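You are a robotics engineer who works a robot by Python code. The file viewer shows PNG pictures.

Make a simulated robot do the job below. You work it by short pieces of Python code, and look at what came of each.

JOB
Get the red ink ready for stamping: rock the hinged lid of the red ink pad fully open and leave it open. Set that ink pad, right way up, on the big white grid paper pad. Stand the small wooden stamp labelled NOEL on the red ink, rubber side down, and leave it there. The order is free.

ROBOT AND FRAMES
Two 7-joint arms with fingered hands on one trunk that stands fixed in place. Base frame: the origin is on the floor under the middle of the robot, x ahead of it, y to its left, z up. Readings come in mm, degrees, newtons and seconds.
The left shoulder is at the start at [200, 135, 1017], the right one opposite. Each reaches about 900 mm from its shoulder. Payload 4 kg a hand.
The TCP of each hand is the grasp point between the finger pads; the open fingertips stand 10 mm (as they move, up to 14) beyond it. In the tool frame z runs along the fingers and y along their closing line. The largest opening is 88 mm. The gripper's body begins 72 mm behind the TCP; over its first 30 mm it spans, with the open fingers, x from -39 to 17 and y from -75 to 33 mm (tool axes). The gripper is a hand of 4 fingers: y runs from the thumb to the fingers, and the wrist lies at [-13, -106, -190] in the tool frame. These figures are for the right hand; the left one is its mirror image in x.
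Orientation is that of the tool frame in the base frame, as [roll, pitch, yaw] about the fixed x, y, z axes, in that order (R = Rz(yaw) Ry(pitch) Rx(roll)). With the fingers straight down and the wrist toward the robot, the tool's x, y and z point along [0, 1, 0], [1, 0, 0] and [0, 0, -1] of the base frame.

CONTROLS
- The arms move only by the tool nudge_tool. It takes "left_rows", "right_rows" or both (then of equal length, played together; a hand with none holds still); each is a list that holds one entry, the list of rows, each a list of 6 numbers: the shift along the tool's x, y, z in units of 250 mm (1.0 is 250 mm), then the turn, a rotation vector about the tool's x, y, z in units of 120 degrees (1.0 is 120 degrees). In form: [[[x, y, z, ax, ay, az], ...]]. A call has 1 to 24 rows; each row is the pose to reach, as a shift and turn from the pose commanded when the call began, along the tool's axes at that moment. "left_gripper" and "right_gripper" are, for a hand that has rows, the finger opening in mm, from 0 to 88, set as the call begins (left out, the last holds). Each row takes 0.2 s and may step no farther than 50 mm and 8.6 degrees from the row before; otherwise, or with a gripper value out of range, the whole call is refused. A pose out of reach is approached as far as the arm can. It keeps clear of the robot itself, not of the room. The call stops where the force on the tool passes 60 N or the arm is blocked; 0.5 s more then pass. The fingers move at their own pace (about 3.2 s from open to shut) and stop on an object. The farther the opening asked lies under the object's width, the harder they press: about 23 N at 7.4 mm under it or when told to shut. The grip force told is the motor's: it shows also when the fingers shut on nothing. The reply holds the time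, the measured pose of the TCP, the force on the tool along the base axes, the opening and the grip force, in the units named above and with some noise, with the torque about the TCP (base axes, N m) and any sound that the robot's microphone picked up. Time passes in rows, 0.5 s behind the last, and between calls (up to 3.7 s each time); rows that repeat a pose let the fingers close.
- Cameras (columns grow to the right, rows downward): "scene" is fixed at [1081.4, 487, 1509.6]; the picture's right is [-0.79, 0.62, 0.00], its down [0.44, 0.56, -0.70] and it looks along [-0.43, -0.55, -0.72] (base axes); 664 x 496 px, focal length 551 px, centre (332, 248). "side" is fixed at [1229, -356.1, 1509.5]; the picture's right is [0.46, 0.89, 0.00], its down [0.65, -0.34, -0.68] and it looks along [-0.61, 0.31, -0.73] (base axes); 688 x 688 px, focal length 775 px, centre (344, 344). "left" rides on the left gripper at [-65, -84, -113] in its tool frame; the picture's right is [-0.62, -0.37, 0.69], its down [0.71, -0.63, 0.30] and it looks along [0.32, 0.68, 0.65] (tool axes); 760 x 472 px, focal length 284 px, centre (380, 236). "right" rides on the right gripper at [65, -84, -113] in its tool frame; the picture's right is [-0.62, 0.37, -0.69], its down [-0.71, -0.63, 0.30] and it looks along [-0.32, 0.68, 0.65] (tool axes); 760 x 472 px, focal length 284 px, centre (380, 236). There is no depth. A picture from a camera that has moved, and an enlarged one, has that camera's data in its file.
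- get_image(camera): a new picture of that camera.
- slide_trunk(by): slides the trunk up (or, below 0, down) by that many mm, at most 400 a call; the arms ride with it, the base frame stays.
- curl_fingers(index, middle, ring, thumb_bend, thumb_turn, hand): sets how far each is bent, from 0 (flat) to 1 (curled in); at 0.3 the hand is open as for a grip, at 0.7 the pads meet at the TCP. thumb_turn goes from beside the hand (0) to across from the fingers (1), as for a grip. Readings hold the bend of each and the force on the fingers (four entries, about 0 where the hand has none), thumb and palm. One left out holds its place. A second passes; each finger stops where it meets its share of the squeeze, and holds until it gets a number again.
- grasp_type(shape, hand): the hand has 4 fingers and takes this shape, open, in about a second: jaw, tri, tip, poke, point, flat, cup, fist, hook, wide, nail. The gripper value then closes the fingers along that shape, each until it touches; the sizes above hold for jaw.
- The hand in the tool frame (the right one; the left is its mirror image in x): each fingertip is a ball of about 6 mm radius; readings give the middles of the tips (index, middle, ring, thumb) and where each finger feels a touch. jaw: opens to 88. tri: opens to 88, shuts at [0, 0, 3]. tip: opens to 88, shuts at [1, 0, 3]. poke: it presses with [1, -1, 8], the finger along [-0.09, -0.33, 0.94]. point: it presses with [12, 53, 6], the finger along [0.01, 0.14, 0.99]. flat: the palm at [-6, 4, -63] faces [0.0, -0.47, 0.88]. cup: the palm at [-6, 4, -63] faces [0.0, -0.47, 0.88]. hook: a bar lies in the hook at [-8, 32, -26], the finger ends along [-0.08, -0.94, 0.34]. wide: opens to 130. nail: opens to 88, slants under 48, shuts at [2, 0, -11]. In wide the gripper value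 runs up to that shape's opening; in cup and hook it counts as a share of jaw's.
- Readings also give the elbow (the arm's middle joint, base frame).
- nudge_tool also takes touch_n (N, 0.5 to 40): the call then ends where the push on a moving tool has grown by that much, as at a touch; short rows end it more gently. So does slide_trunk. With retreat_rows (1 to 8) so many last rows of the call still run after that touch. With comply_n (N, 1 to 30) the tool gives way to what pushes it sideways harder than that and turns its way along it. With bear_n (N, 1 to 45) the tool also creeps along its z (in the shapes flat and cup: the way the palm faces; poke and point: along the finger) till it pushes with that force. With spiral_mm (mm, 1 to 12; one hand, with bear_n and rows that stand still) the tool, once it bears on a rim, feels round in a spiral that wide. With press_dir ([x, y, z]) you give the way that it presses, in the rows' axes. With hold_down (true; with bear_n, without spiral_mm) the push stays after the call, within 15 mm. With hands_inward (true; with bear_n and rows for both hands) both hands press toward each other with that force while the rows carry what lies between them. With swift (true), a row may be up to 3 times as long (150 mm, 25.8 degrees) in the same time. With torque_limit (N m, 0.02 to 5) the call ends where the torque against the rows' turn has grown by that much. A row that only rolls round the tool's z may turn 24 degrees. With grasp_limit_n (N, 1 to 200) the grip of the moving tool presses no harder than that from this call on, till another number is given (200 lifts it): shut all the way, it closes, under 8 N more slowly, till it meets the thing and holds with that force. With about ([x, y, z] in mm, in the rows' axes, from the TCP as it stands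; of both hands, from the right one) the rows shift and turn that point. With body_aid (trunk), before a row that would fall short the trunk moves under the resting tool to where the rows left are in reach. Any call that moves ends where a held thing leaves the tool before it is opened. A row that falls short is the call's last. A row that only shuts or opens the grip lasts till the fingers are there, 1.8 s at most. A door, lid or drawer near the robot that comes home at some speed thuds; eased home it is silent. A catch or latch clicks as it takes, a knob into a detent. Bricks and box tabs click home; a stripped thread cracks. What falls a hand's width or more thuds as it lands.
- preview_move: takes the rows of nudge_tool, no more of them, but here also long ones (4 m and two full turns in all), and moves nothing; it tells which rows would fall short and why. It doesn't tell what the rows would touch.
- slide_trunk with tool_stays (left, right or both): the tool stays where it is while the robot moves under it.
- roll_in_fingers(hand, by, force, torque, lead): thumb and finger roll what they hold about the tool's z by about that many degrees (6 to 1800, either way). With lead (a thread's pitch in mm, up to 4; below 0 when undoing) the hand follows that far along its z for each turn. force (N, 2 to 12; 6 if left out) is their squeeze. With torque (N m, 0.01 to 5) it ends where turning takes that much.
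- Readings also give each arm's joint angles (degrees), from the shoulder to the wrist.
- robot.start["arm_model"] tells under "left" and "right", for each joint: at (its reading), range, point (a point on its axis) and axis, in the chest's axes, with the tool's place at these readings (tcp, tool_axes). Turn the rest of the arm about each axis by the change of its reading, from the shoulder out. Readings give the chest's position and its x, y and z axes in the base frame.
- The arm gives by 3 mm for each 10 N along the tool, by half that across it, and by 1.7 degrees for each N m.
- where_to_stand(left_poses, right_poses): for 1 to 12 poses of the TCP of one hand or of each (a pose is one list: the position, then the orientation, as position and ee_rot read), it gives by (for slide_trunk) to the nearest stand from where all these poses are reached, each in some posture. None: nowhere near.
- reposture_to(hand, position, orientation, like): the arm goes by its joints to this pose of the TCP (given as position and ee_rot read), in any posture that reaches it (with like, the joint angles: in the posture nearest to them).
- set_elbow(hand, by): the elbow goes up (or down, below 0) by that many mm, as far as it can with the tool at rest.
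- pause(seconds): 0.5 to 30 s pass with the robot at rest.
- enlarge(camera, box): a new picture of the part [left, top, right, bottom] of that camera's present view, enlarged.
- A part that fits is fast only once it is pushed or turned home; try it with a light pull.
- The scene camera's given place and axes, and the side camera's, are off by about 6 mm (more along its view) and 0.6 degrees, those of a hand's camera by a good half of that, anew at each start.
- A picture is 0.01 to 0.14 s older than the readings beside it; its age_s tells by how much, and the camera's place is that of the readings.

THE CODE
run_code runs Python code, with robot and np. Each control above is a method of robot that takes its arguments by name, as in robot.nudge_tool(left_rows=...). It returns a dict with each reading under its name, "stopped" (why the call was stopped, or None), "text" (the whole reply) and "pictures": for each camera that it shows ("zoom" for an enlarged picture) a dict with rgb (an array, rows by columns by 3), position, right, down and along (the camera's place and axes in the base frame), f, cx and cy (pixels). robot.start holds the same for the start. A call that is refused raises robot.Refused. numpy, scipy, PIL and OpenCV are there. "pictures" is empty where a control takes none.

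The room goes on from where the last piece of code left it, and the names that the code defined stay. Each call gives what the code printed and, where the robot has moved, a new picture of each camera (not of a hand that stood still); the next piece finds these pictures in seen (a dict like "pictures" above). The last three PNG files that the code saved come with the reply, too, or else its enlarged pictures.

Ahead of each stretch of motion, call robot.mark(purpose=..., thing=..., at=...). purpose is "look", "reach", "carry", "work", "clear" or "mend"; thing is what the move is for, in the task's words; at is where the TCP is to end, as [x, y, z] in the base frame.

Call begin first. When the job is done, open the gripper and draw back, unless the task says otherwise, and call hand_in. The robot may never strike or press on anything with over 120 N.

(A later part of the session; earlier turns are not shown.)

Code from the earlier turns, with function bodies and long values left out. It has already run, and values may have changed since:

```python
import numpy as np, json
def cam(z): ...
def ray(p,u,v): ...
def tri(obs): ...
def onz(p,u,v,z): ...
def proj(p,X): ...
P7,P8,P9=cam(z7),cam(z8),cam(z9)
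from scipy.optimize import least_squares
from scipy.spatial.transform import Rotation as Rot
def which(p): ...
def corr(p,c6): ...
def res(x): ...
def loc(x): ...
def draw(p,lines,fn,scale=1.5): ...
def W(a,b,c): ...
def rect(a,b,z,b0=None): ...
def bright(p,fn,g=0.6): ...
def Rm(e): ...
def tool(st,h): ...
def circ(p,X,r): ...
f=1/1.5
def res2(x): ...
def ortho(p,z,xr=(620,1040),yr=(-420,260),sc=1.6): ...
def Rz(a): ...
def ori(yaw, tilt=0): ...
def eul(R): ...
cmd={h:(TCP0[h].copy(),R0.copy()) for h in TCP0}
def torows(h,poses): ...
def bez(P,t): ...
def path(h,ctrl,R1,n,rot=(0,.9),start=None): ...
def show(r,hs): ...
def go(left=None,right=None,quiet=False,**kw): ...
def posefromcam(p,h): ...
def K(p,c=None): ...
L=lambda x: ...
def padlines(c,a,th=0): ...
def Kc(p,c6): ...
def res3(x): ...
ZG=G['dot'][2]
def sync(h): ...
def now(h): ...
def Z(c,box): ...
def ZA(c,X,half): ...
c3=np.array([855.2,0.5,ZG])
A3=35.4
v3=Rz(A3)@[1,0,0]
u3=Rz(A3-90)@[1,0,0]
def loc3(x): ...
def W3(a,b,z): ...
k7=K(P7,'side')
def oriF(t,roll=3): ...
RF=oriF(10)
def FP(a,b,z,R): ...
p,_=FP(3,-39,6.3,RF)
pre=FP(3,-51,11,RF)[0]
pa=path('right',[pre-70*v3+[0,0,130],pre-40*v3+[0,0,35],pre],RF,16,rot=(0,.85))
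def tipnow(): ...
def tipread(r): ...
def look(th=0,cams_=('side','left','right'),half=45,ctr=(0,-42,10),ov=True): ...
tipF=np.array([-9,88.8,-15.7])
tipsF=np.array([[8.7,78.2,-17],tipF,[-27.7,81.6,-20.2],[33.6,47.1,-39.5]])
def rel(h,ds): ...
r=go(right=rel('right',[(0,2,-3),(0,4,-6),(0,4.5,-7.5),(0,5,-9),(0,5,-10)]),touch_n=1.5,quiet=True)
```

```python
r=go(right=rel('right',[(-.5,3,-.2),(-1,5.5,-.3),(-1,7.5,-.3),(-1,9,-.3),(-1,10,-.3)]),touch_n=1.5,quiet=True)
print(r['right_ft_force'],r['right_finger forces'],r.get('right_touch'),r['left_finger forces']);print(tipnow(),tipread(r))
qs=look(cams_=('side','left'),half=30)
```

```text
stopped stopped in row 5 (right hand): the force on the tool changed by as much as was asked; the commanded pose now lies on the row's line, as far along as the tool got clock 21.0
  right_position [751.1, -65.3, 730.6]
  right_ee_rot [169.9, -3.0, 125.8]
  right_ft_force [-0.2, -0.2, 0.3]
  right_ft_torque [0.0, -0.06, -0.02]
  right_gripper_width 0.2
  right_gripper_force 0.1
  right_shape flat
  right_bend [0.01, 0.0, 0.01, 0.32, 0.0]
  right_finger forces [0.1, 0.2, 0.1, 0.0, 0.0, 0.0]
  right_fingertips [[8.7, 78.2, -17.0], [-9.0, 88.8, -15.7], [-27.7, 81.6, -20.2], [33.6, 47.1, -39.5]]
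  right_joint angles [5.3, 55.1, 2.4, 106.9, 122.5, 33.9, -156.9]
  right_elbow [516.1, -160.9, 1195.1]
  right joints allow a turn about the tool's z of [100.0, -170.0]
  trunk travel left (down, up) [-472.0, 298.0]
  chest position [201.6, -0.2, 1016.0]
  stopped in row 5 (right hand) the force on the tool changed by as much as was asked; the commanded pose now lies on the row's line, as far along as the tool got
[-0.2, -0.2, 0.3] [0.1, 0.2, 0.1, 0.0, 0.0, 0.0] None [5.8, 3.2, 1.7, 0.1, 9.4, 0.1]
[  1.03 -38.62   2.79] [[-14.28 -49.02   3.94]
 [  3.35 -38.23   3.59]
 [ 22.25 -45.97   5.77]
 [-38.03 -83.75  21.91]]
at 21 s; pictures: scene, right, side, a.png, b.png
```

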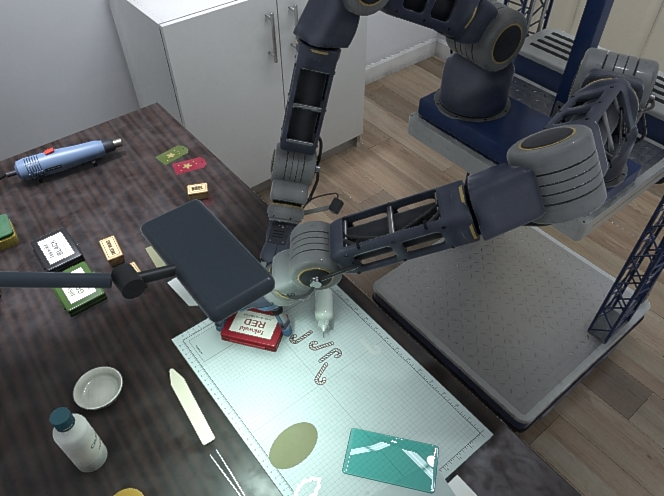

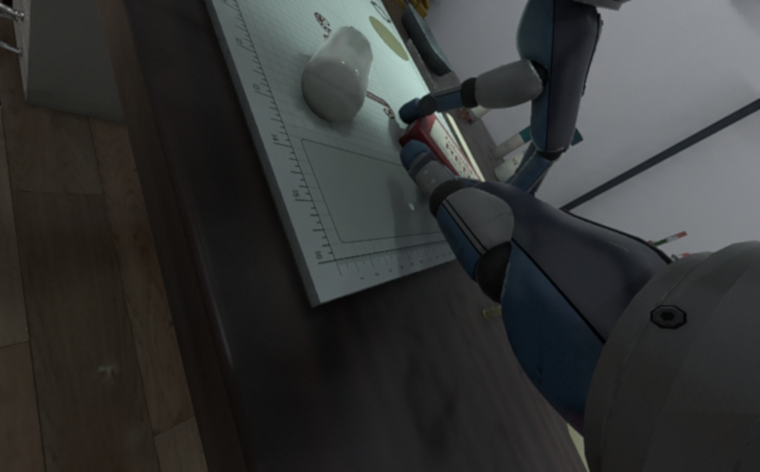

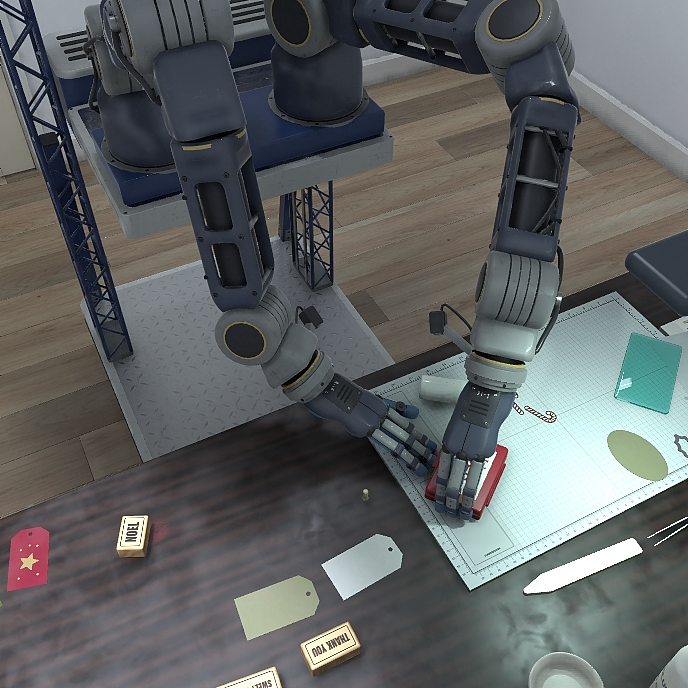

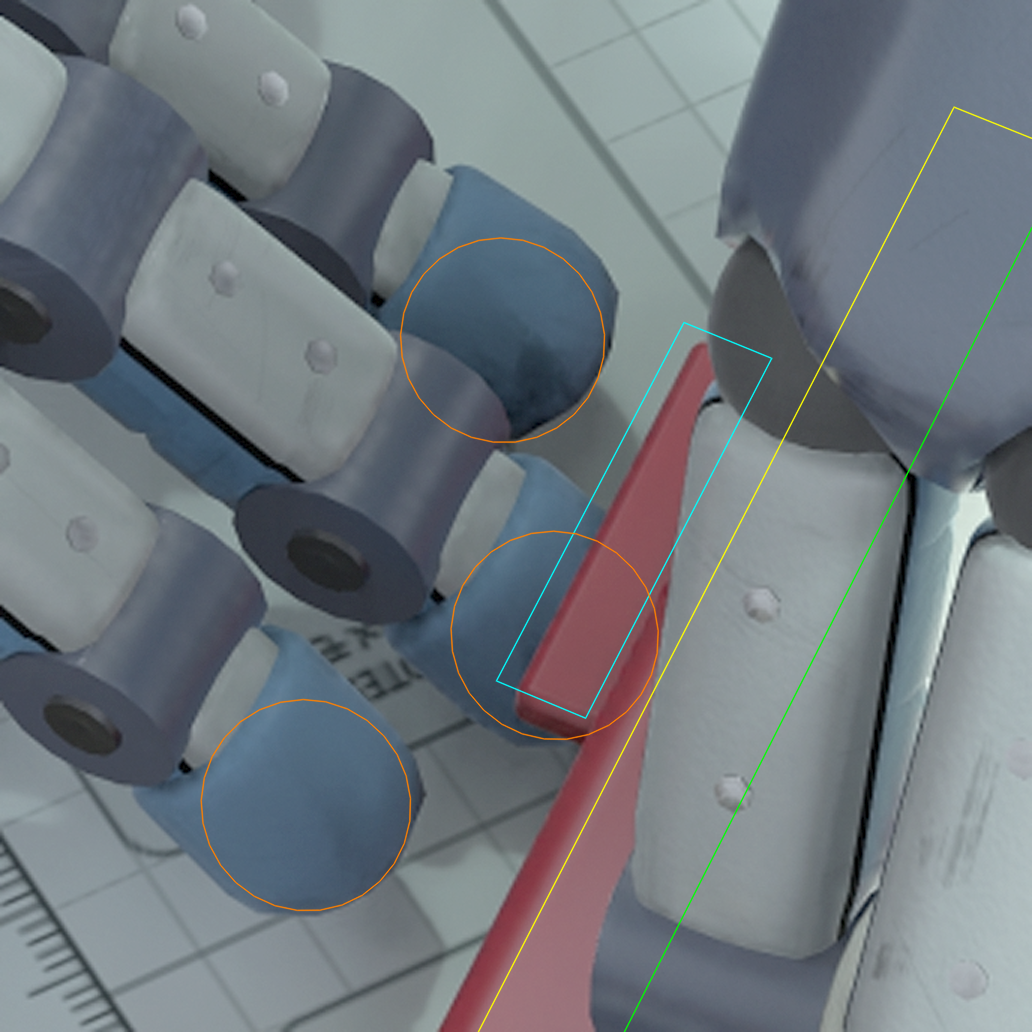

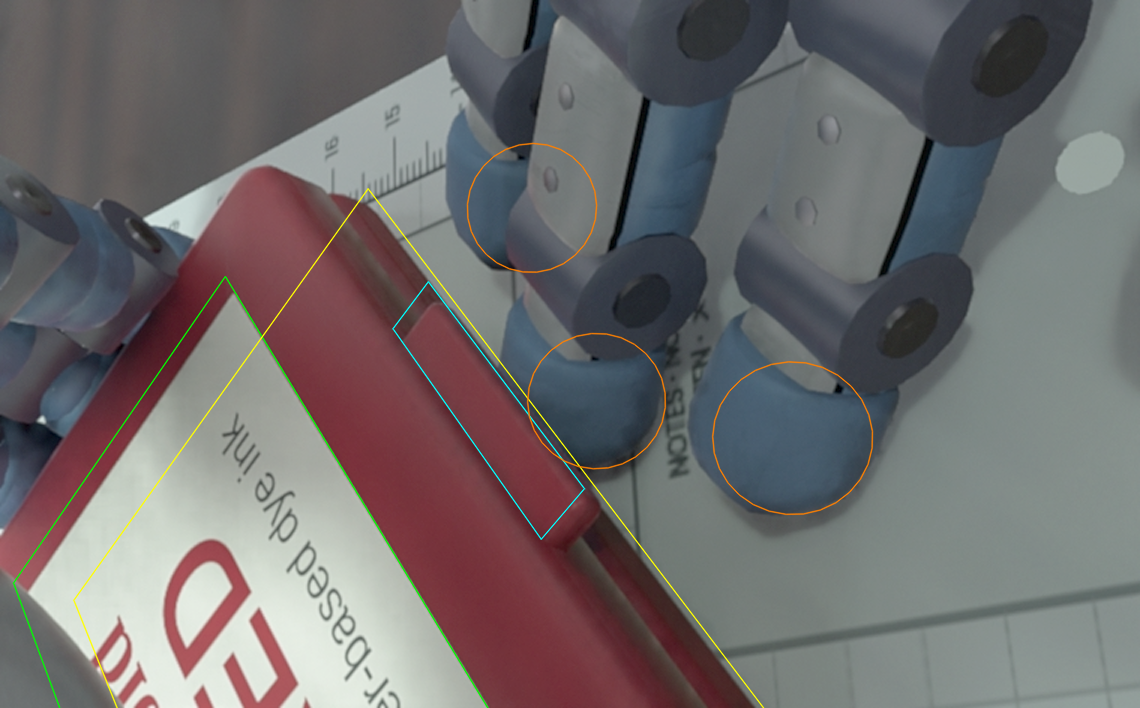

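```python
cmd['right']=tool(r,'right')
robot.mark(purpose='work',thing='hinged lid of the red ink pad',at=L(cmd['right'][0]+[0,0,14]))
r=robot.curl_fingers(hand='left',index=0.23,ring=0.24);show(r,['left'])
qs=look(cams_=('scene','left'),half=60,ctr=(0,-10,10),ov=False)
```

```text
stopped None clock 21.8
  left_position [852.5, -0.4, 767.4]
  left_ee_rot [-179.7, -5.9, 35.2]
  left_ft_force [-0.6, 1.0, 0.2]
  left_mean force [0.16, 0.24, 0.38]
  left_ft_torque [0.04, 0.05, -0.05]
  left_gripper_width 98.5
  left_gripper_force 6.0
  left_shape fingers
  left_bend [0.2, 0.28, 0.24, 0.19, 0.97]
  left_finger forces [0.0, 5.3, 0.0, 0.1, 6.0, 0.0]
  left_fingertips [[-6.7, 60.3, -2.5], [9.1, 53.6, 1.9], [23.4, 57.8, -3.1], [0.3, -53.2, -0.2]]
  left_touch [None, [8.7, 50.3, 0.9], None, [-1.0, -45.3, -8.3]]
  left_joint angles [23.7, 77.0, 58.9, 73.3, -58.9, 28.5, -21.6]
  left_elbow [538.4, 246.2, 1077.9]
  trunk travel left (down, up) [-472.0, 298.0]
  chest position [201.6, -0.1, 1016.0]
at 22 s; pictures: scene, left, side, a.png, b.png
```

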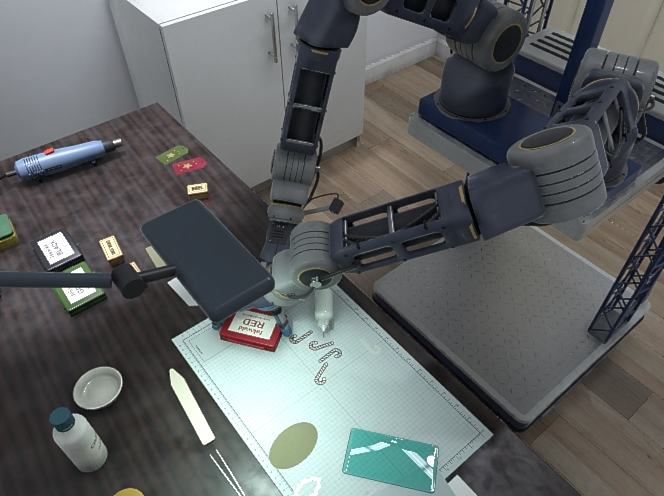

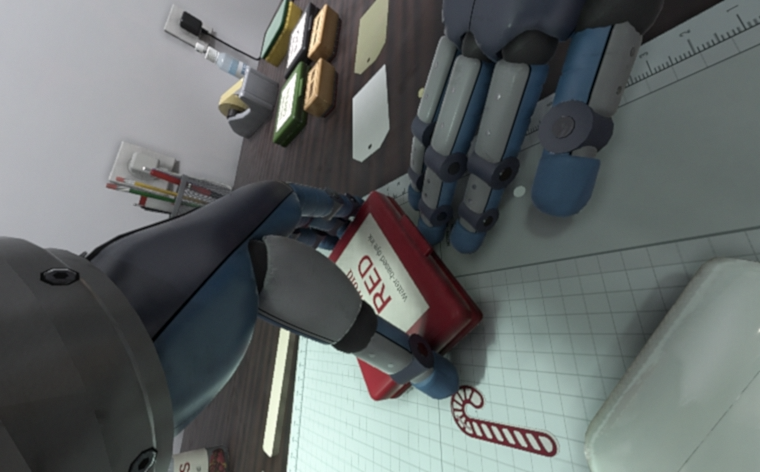

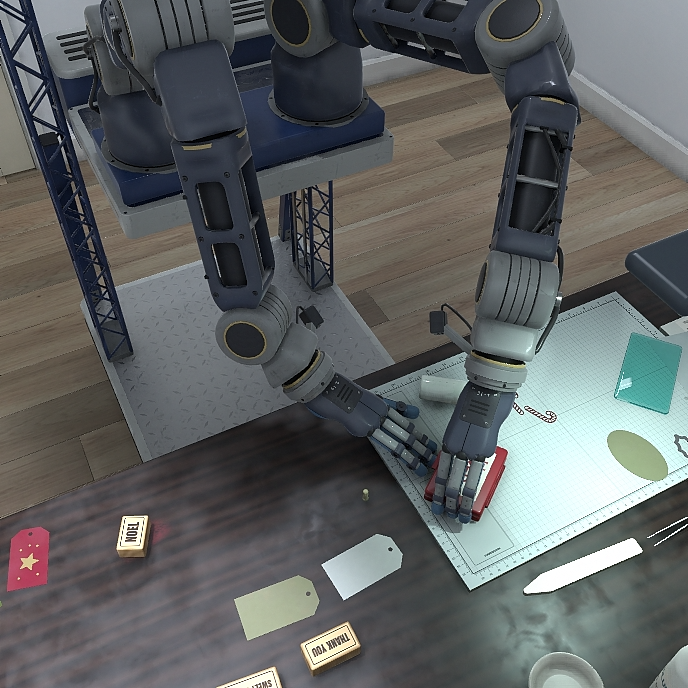

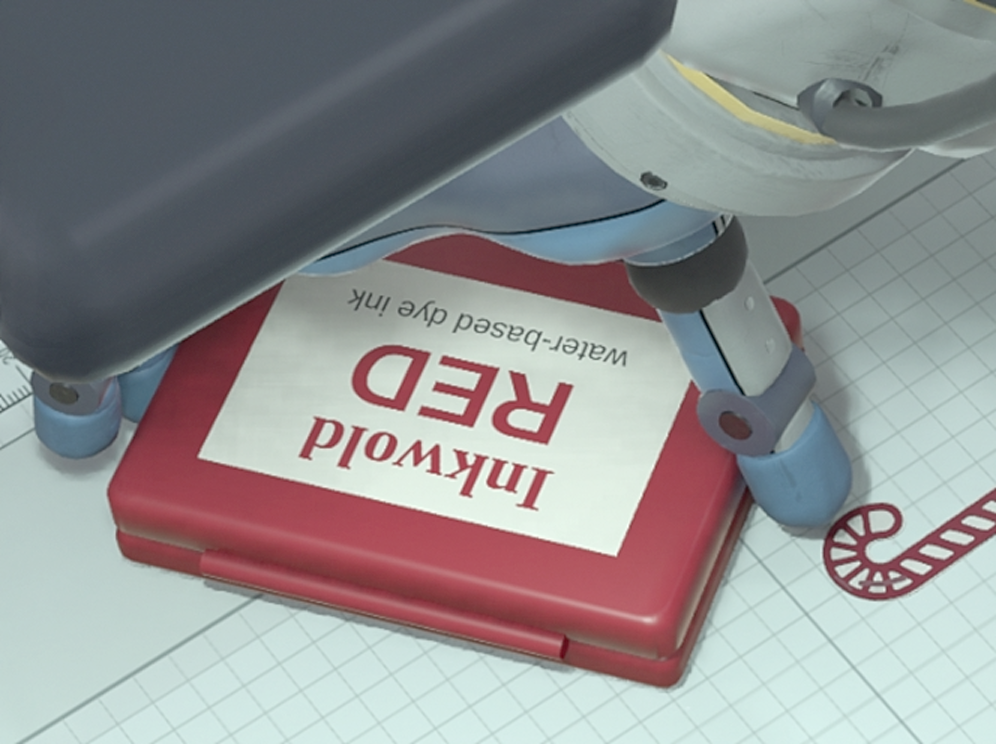

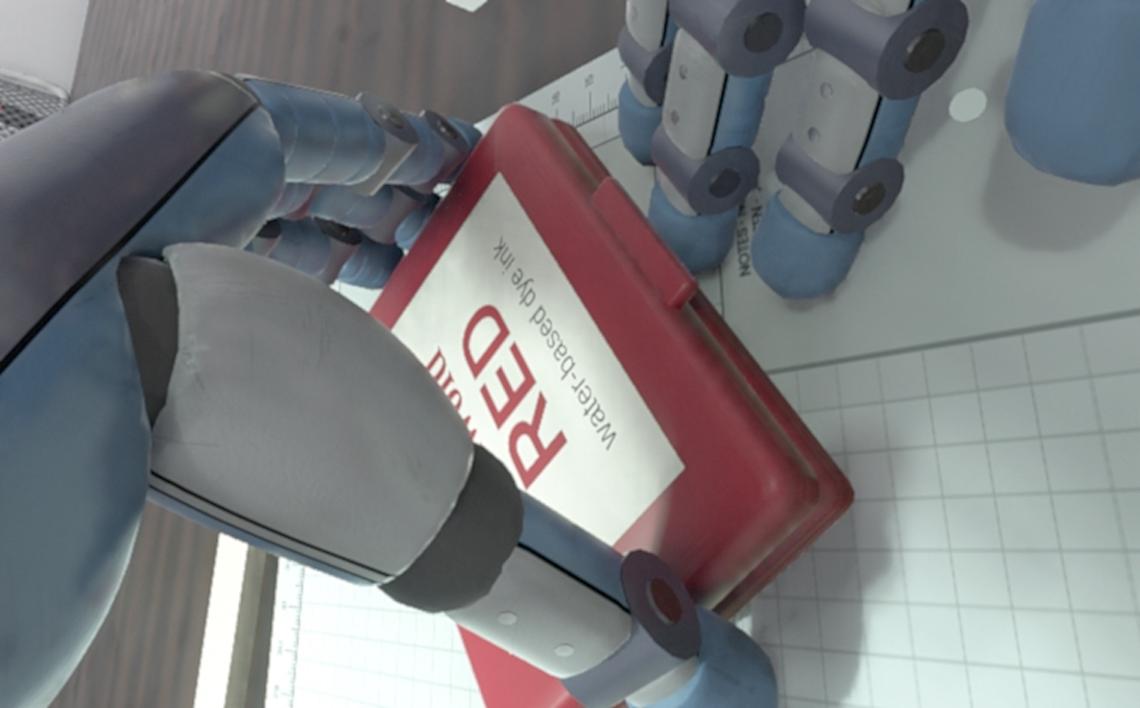

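```python
r=go(right=rel('right',[(0,.3,2),(0,.5,5),(0,.7,9),(0,1.1,12.5),(0,1.5,15)]),touch_n=12,quiet=True)
print(r['right_ft_force'],r['right_finger forces'],r.get('right_touch'),r['left_finger forces'],r['left_ft_force'],r.get('left_touch'));print(tipnow(),tipread(r)[1])
print([l for l in r['text'].split('\n') if not l.startswith(('left','right'))])
qs=look(cams_=('scene','left','side'),half=60,ctr=(0,-10,10),ov=False)
```

```text
[-0.2, 0.1, -4.3] [0.1, 3.9, 0.0, 0.0, 0.1, 0.1] [None, [-6.7, 90.4, -18.5], None, None] [1.3, 5.2, 0.0, 0.1, 7.6, 0.0] [-0.4, 0.0, 5.2] [[-7.3, 50.1, -12.1], [8.4, 50.0, 2.1], None, [-1.0, -45.2, -10.3]]
[  0.38 -36.2   17.13] [  1.57 -38.51  14.39]
['clock: 23.3', 'trunk travel left (down, up): [-472.0, 298.0]', 'chest position: [201.6, -0.2, 1016.0]', 'chest axes: [[1.0, 0.0, -0.0019], [0.0, 1.0, 0.0], [0.0019, 0.0, 1.0]]']
at 23 s; pictures: scene, right, side, a.png, b.png, c.png
```

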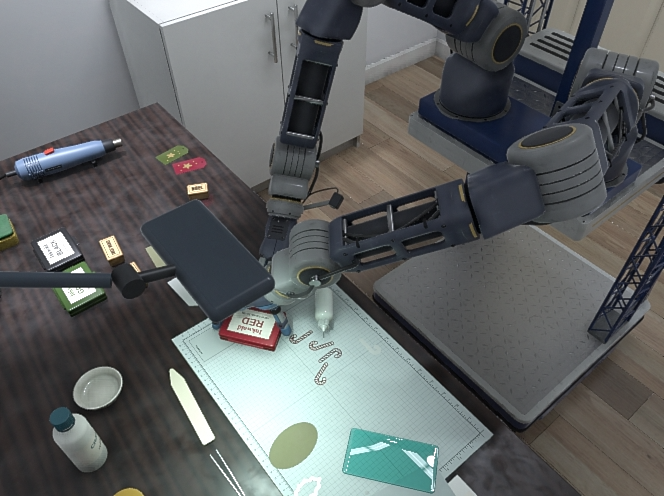

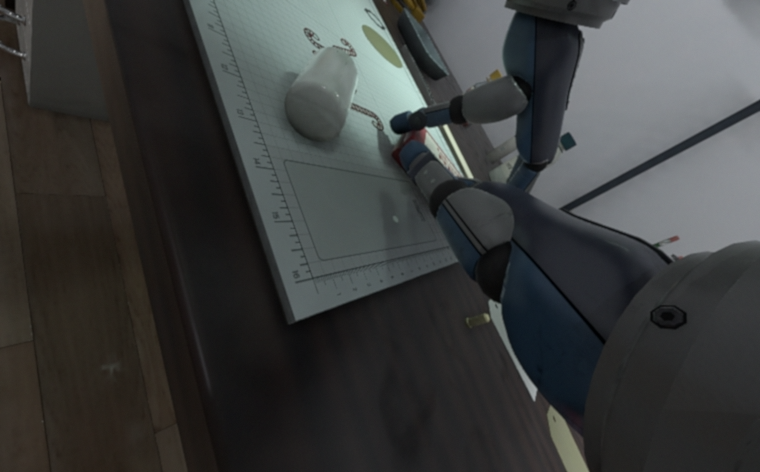

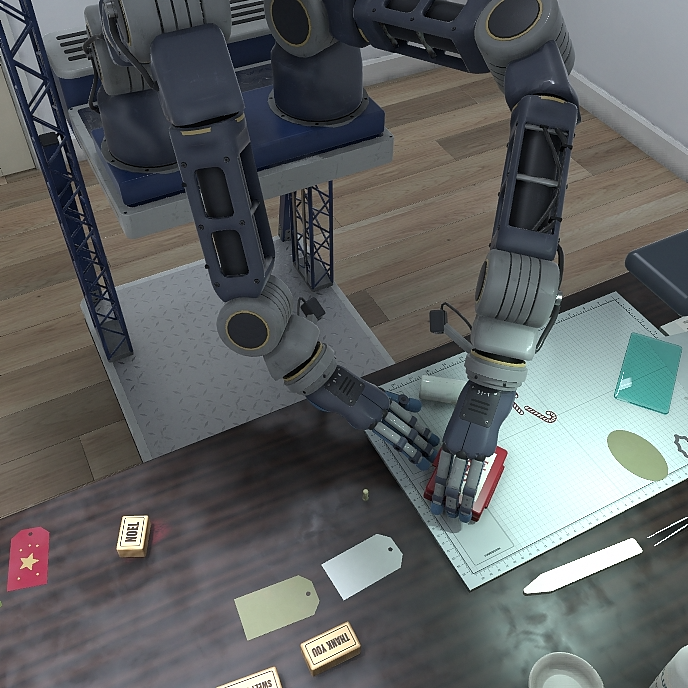

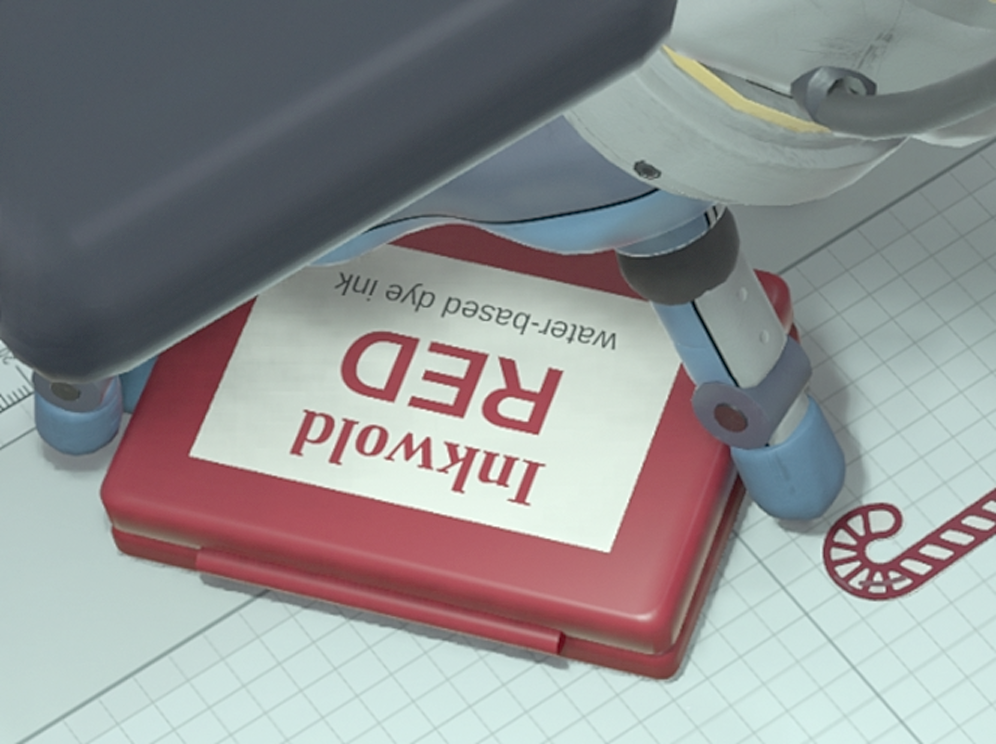

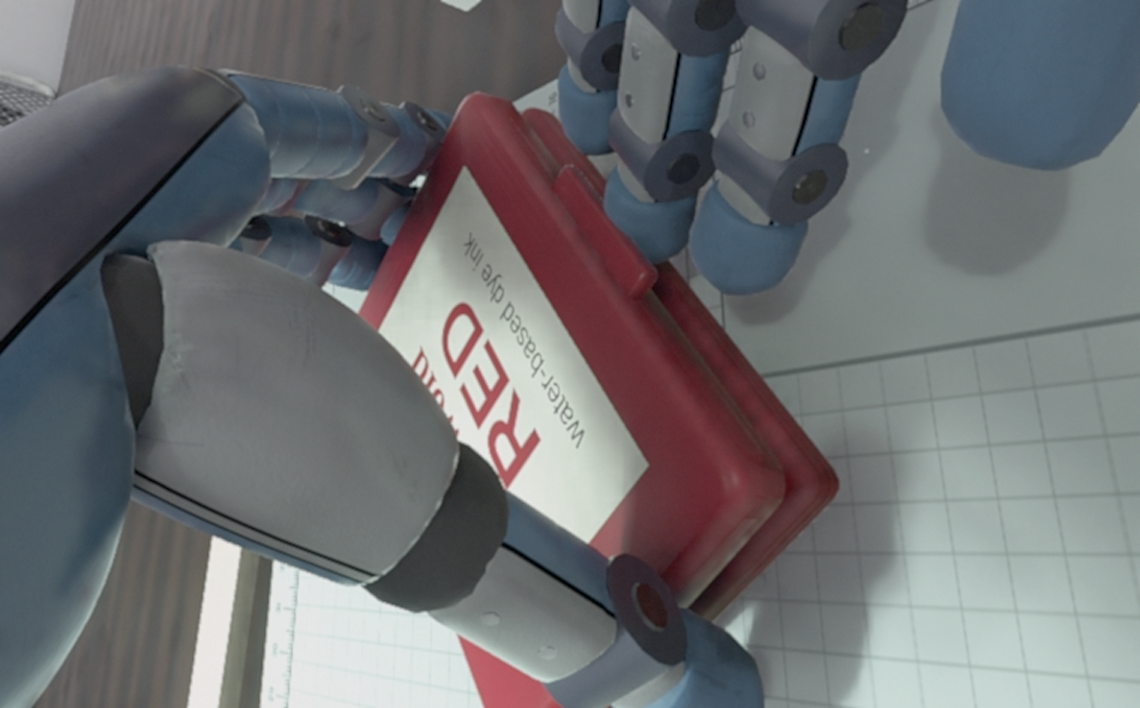

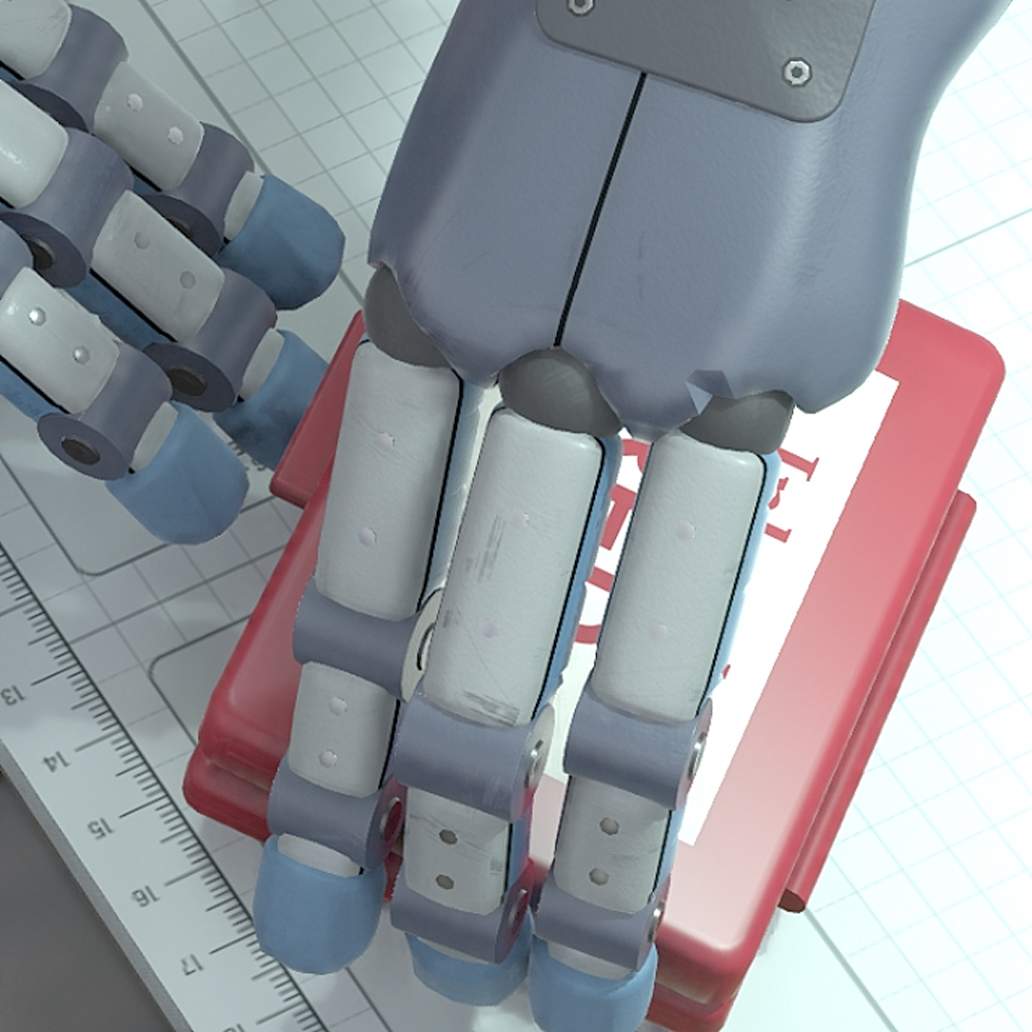

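```python
cmd['left']=(np.array([852.4,-0.6,766.5]),cmd['left'][1])
robot.mark(purpose='clear',thing='red ink pad',at=L(cmd['left'][0]))
r=go(left=[cmd['left']],left_gripper=116,quiet=True)
print(r['left_gripper_width'],r['left_shape'],r['right_ft_force'],r['right_finger forces'],r.get('right_touch'),r['left_finger forces'],r['left_ft_force'],r.get('left_touch'));print(tipnow(),tipread(r)[1],r['right_fingertips'])
print([l for l in r['text'].split('\n') if not l.startswith(('left','right'))])
qs=look(cams_=('scene','left','side'),half=60,ctr=(0,-10,10),ov=False)
```

```text
117.0 wide [0.4, -0.6, 0.6] [0.0, 0.0, 0.0, 0.1, 0.0, 0.1] None [0.0, 0.0, 0.0, 0.0, 0.0, 0.0] [0.4, 0.1, 0.5] None
[  1.56 -37.59  18.21] [  2.71 -36.29  18.84] [[9.7, 79.6, -18.0], [-9.3, 90.1, -15.5], [-27.7, 81.6, -20.2], [33.6, 47.1, -39.5]]
['clock: 24.7', 'trunk travel left (down, up): [-472.0, 298.0]', 'chest position: [201.6, -0.2, 1016.0]', 'chest axes: [[1.0, 0.0, -0.0019], [0.0, 1.0, 0.0], [0.0019, 0.0, 1.0]]']
at 25 s; pictures: scene, left, side, a.png, b.png, c.png
```

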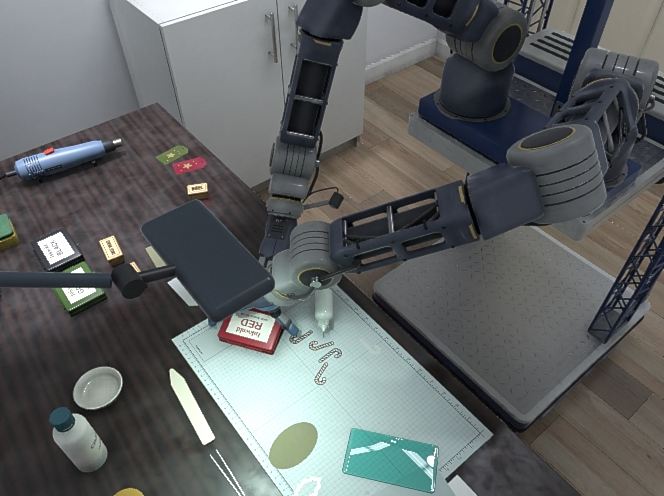

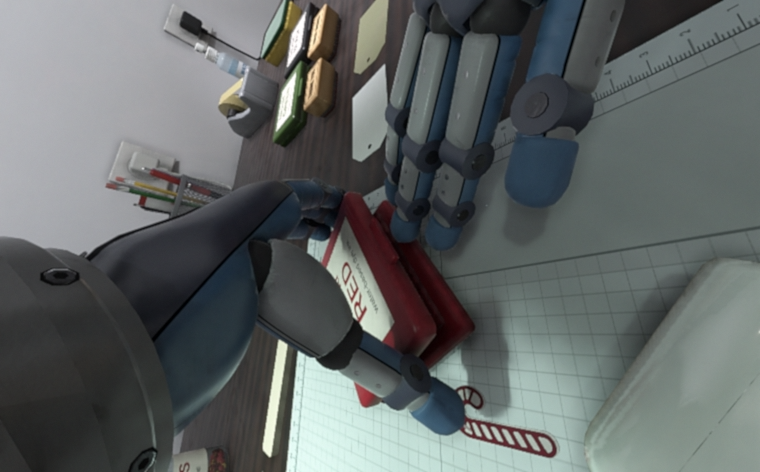

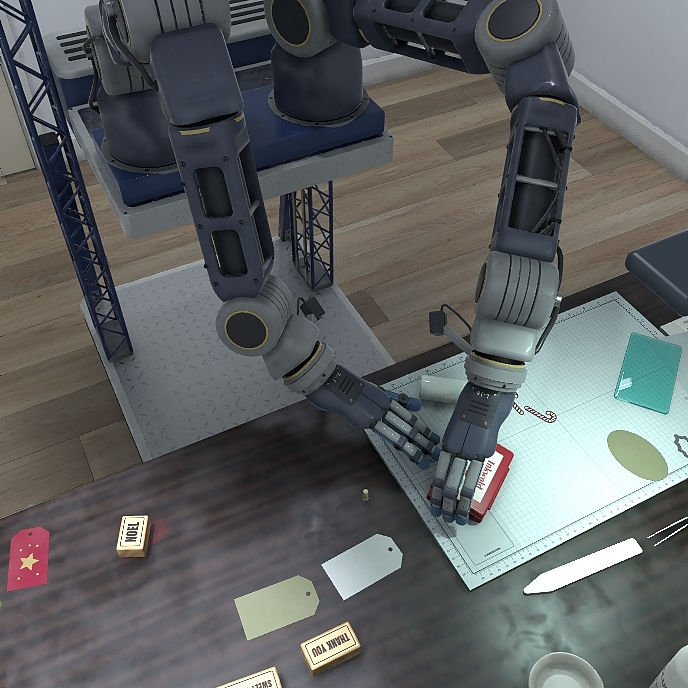

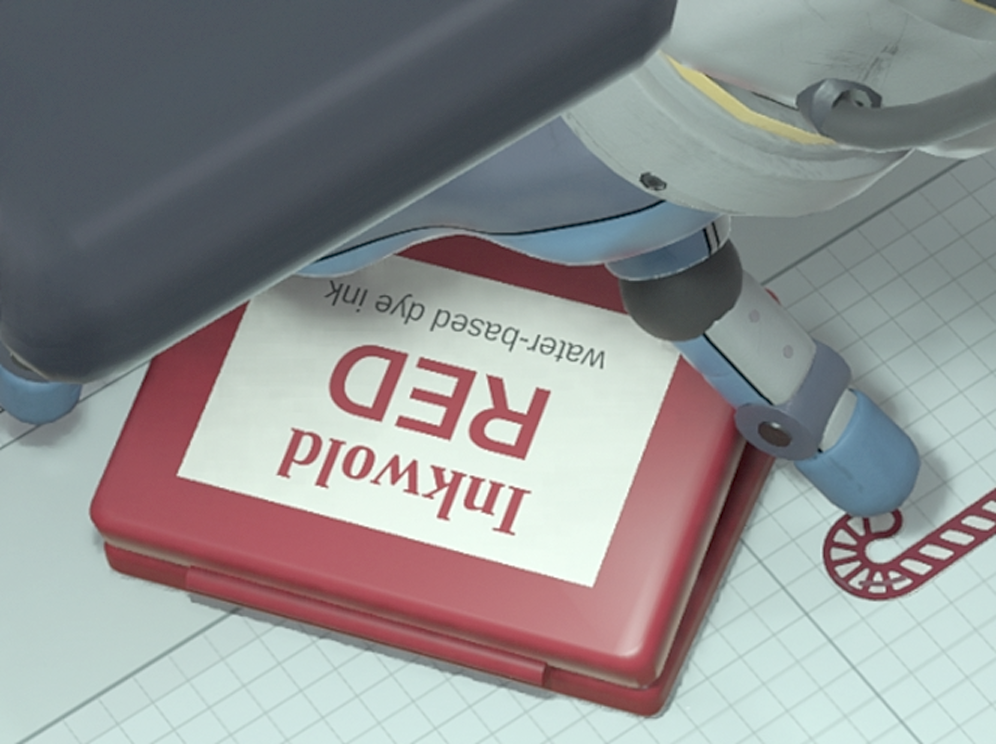

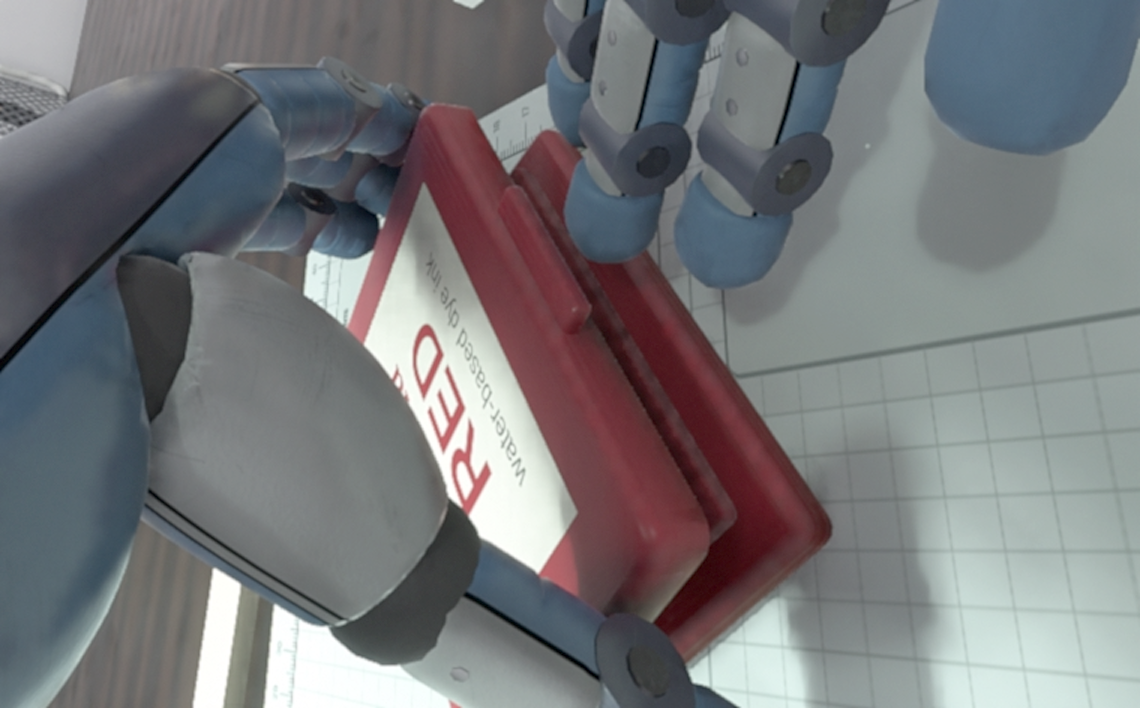

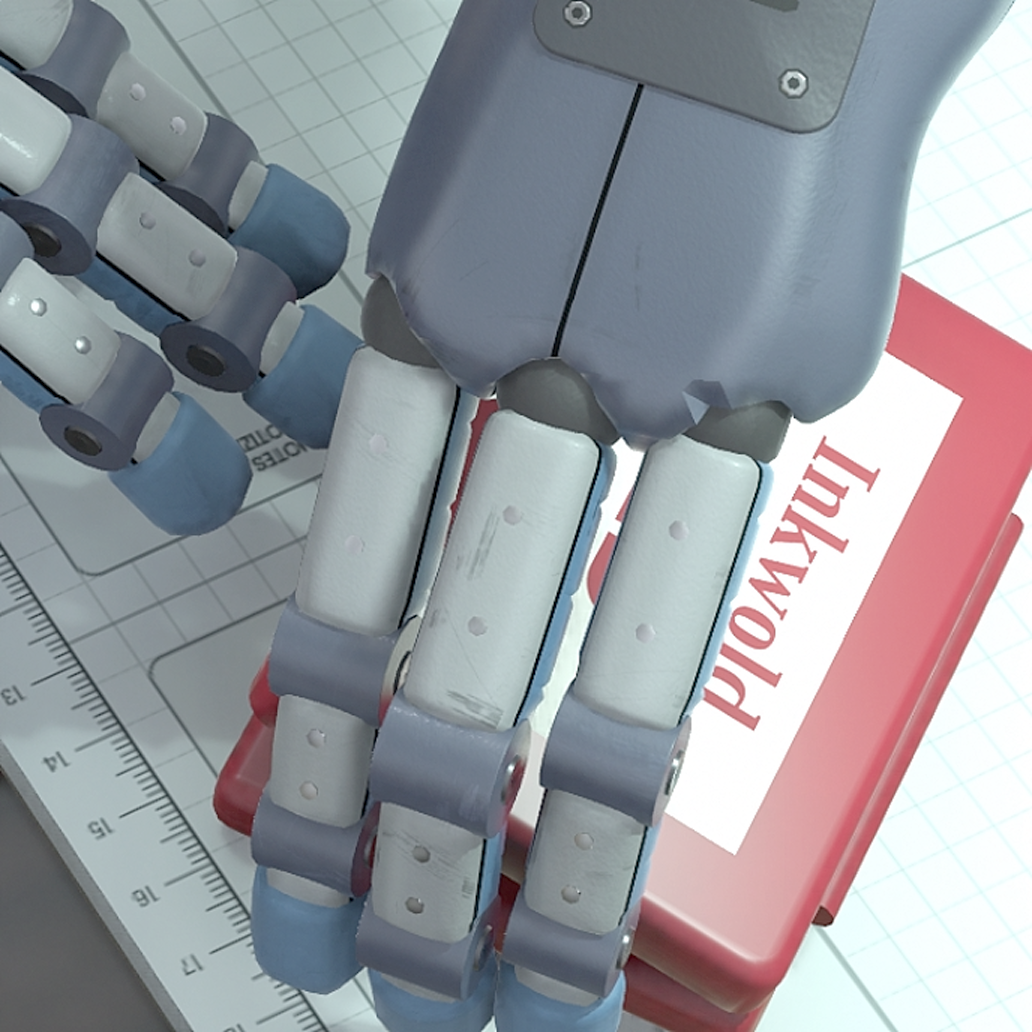

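```python
def padpt(par,p,q,z,lid):
    x,y,a,th=par[:4];ph=par[4] if len(par)>4 else 0
    if lid:
        t=np.radians(th);dq,dz=q-34.5,z-9.3
        q,z=34.5+dq*np.cos(t)+dz*np.sin(t),9.3-dq*np.sin(t)+dz*np.cos(t)
    t=np.radians(ph);dq,dz=q-32,z
    q,z=32+dq*np.cos(t)+dz*np.sin(t),-dq*np.sin(t)+dz*np.cos(t)
    return np.array([x,y,ZG+z])+Rz(a-90)@[p,q,0]
FE={'TL':(-35.1,22,18.5,1),'TR':(35.1,22,18.5,1),'BR':(35.1,-22,18.5,1),'BL':(-35.1,-22,18.5,1),'H+':(30,34.5,9.3,0),'H-':(-30,34.5,9.3,0)}
def fitpad(obs,x0):
    def rs(x):
        o=[]
        for q,n,a,b in obs:
            X=padpt(x,*FE[n]);o+=list((proj(q,X)-np.array([a,b])/1.5)*np.linalg.norm(X-q['position'])/q['f'])
        return o
    so=least_squares(rs,x0);print('pad',so.x,'res',so.fun);return so.x
par=fitpad([(qs[0],'TL',594,587),(qs[0],'TR',177,475),(qs[1],'BR',423,182),(qs[1],'BL',578,510),(qs[2],'TL',964,397),(qs[2],'TR',735,856),(qs[2],'H+',823,915),(qs[0],'H-',544,673)],[858,2,34,12])
print(loc3(np.r_[par[:2],ZG]))
for z in (12,13,14,15):
    x=onz(qs[1],728/1.5,522/1.5,ZG+z);print(z,Rz(par[2]-90).T@(x-np.r_[par[:2],ZG]))
q=ZA('left',W3(-25,-25,10),35);bright(q,'a.png',.55)
q=ZA('right',W3(-25,-25,10),45);bright(q,'b.png',.55)
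```

```text
pad [861.26   2.07  33.64  11.58] res [ 0.18  0.38  0.28  0.3   0.25 -0.48 -0.48 -0.37 -0.28  0.12 -0.23  0.02
  0.01  0.03  0.3   0.72]
[2.23 5.85 0.  ]
12 [-42.4  -27.33  12.  ]
13 [-42.85 -27.92  13.  ]
14 [-43.3  -28.52  14.  ]
15 [-43.75 -29.11  15.  ]
at 25 s; pictures: a.png, b.png
```

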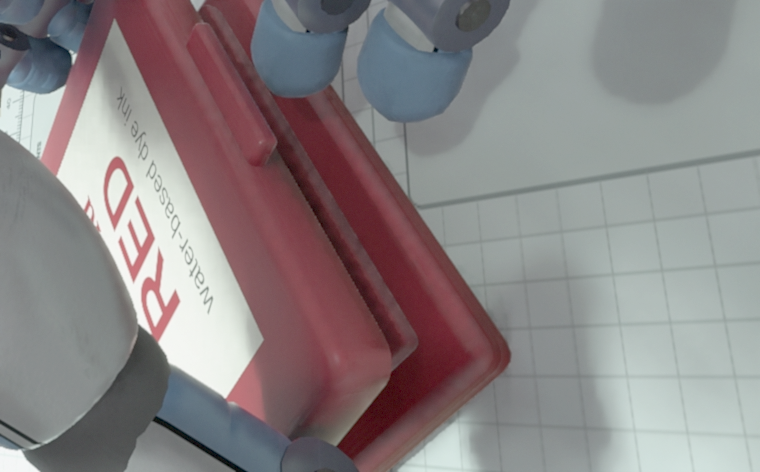

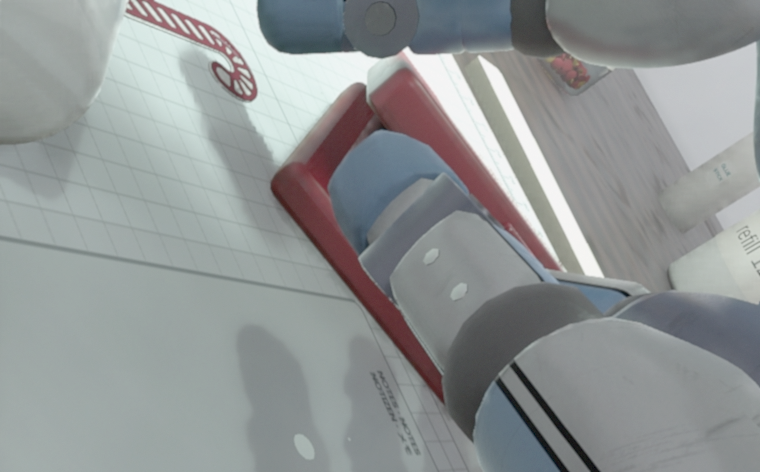

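```python
c3=np.r_[par[:2],ZG];A3=par[2];v3=Rz(A3)@[1,0,0];u3=Rz(A3-90)@[1,0,0]
for n,o in(('mid',[(qs[1],614*f,216*f),(qs[2],320*f,385*f)]),('idx',[(qs[1],732*f,232*f),(qs[2],285*f,237*f)])):
    x,e=tri(o);print(n,loc3(x),e)
print('read',tipread(r)[:2],'cmd',loc3(cmd['right'][0]+cmd['right'][1]@tipF))
park=np.array([790,150,875.])
robot.mark(purpose='clear',thing='red ink pad',at=L(park))
p0=cmd['left'][0]
pa=path('left',[p0+[0,0,90],park],ori(-45),9,rot=(.3,1))
print(robot.preview_move(left_rows=torows('left',pa))['text'])
print('wrist',park+ori(-45)@[13,-106,-190])
r=go(left=pa,quiet=True);print(r['left_position'],r['left_elbow'])
qs=look(th=par[3],cams_=('scene','left','side'),half=65,ctr=(0,-10,10))
```

```text
mid [  0.15 -42.36  21.22] [0.4, 0.4]
idx [-17.74 -55.02  20.41] [0.5, 0.5]
read [[-16.73 -53.62  20.39]
 [  1.78 -42.11  18.84]] cmd [  2.43 -42.52  18.59]
every row is in reach
left fingertips at the last pose, as now bent (base frame): [[832.0, 101.0, 882.0], [842.0, 111.0, 881.0], [853.0, 120.0, 884.0], [744.0, 195.0, 883.0]]
wrist [ 724.24  234.15 1065.  ]
[790.4, 147.8, 875.7] [441.6, 361.1, 1158.1]
at 28 s; pictures: scene, left, side, a.png, b.png, c.png
```

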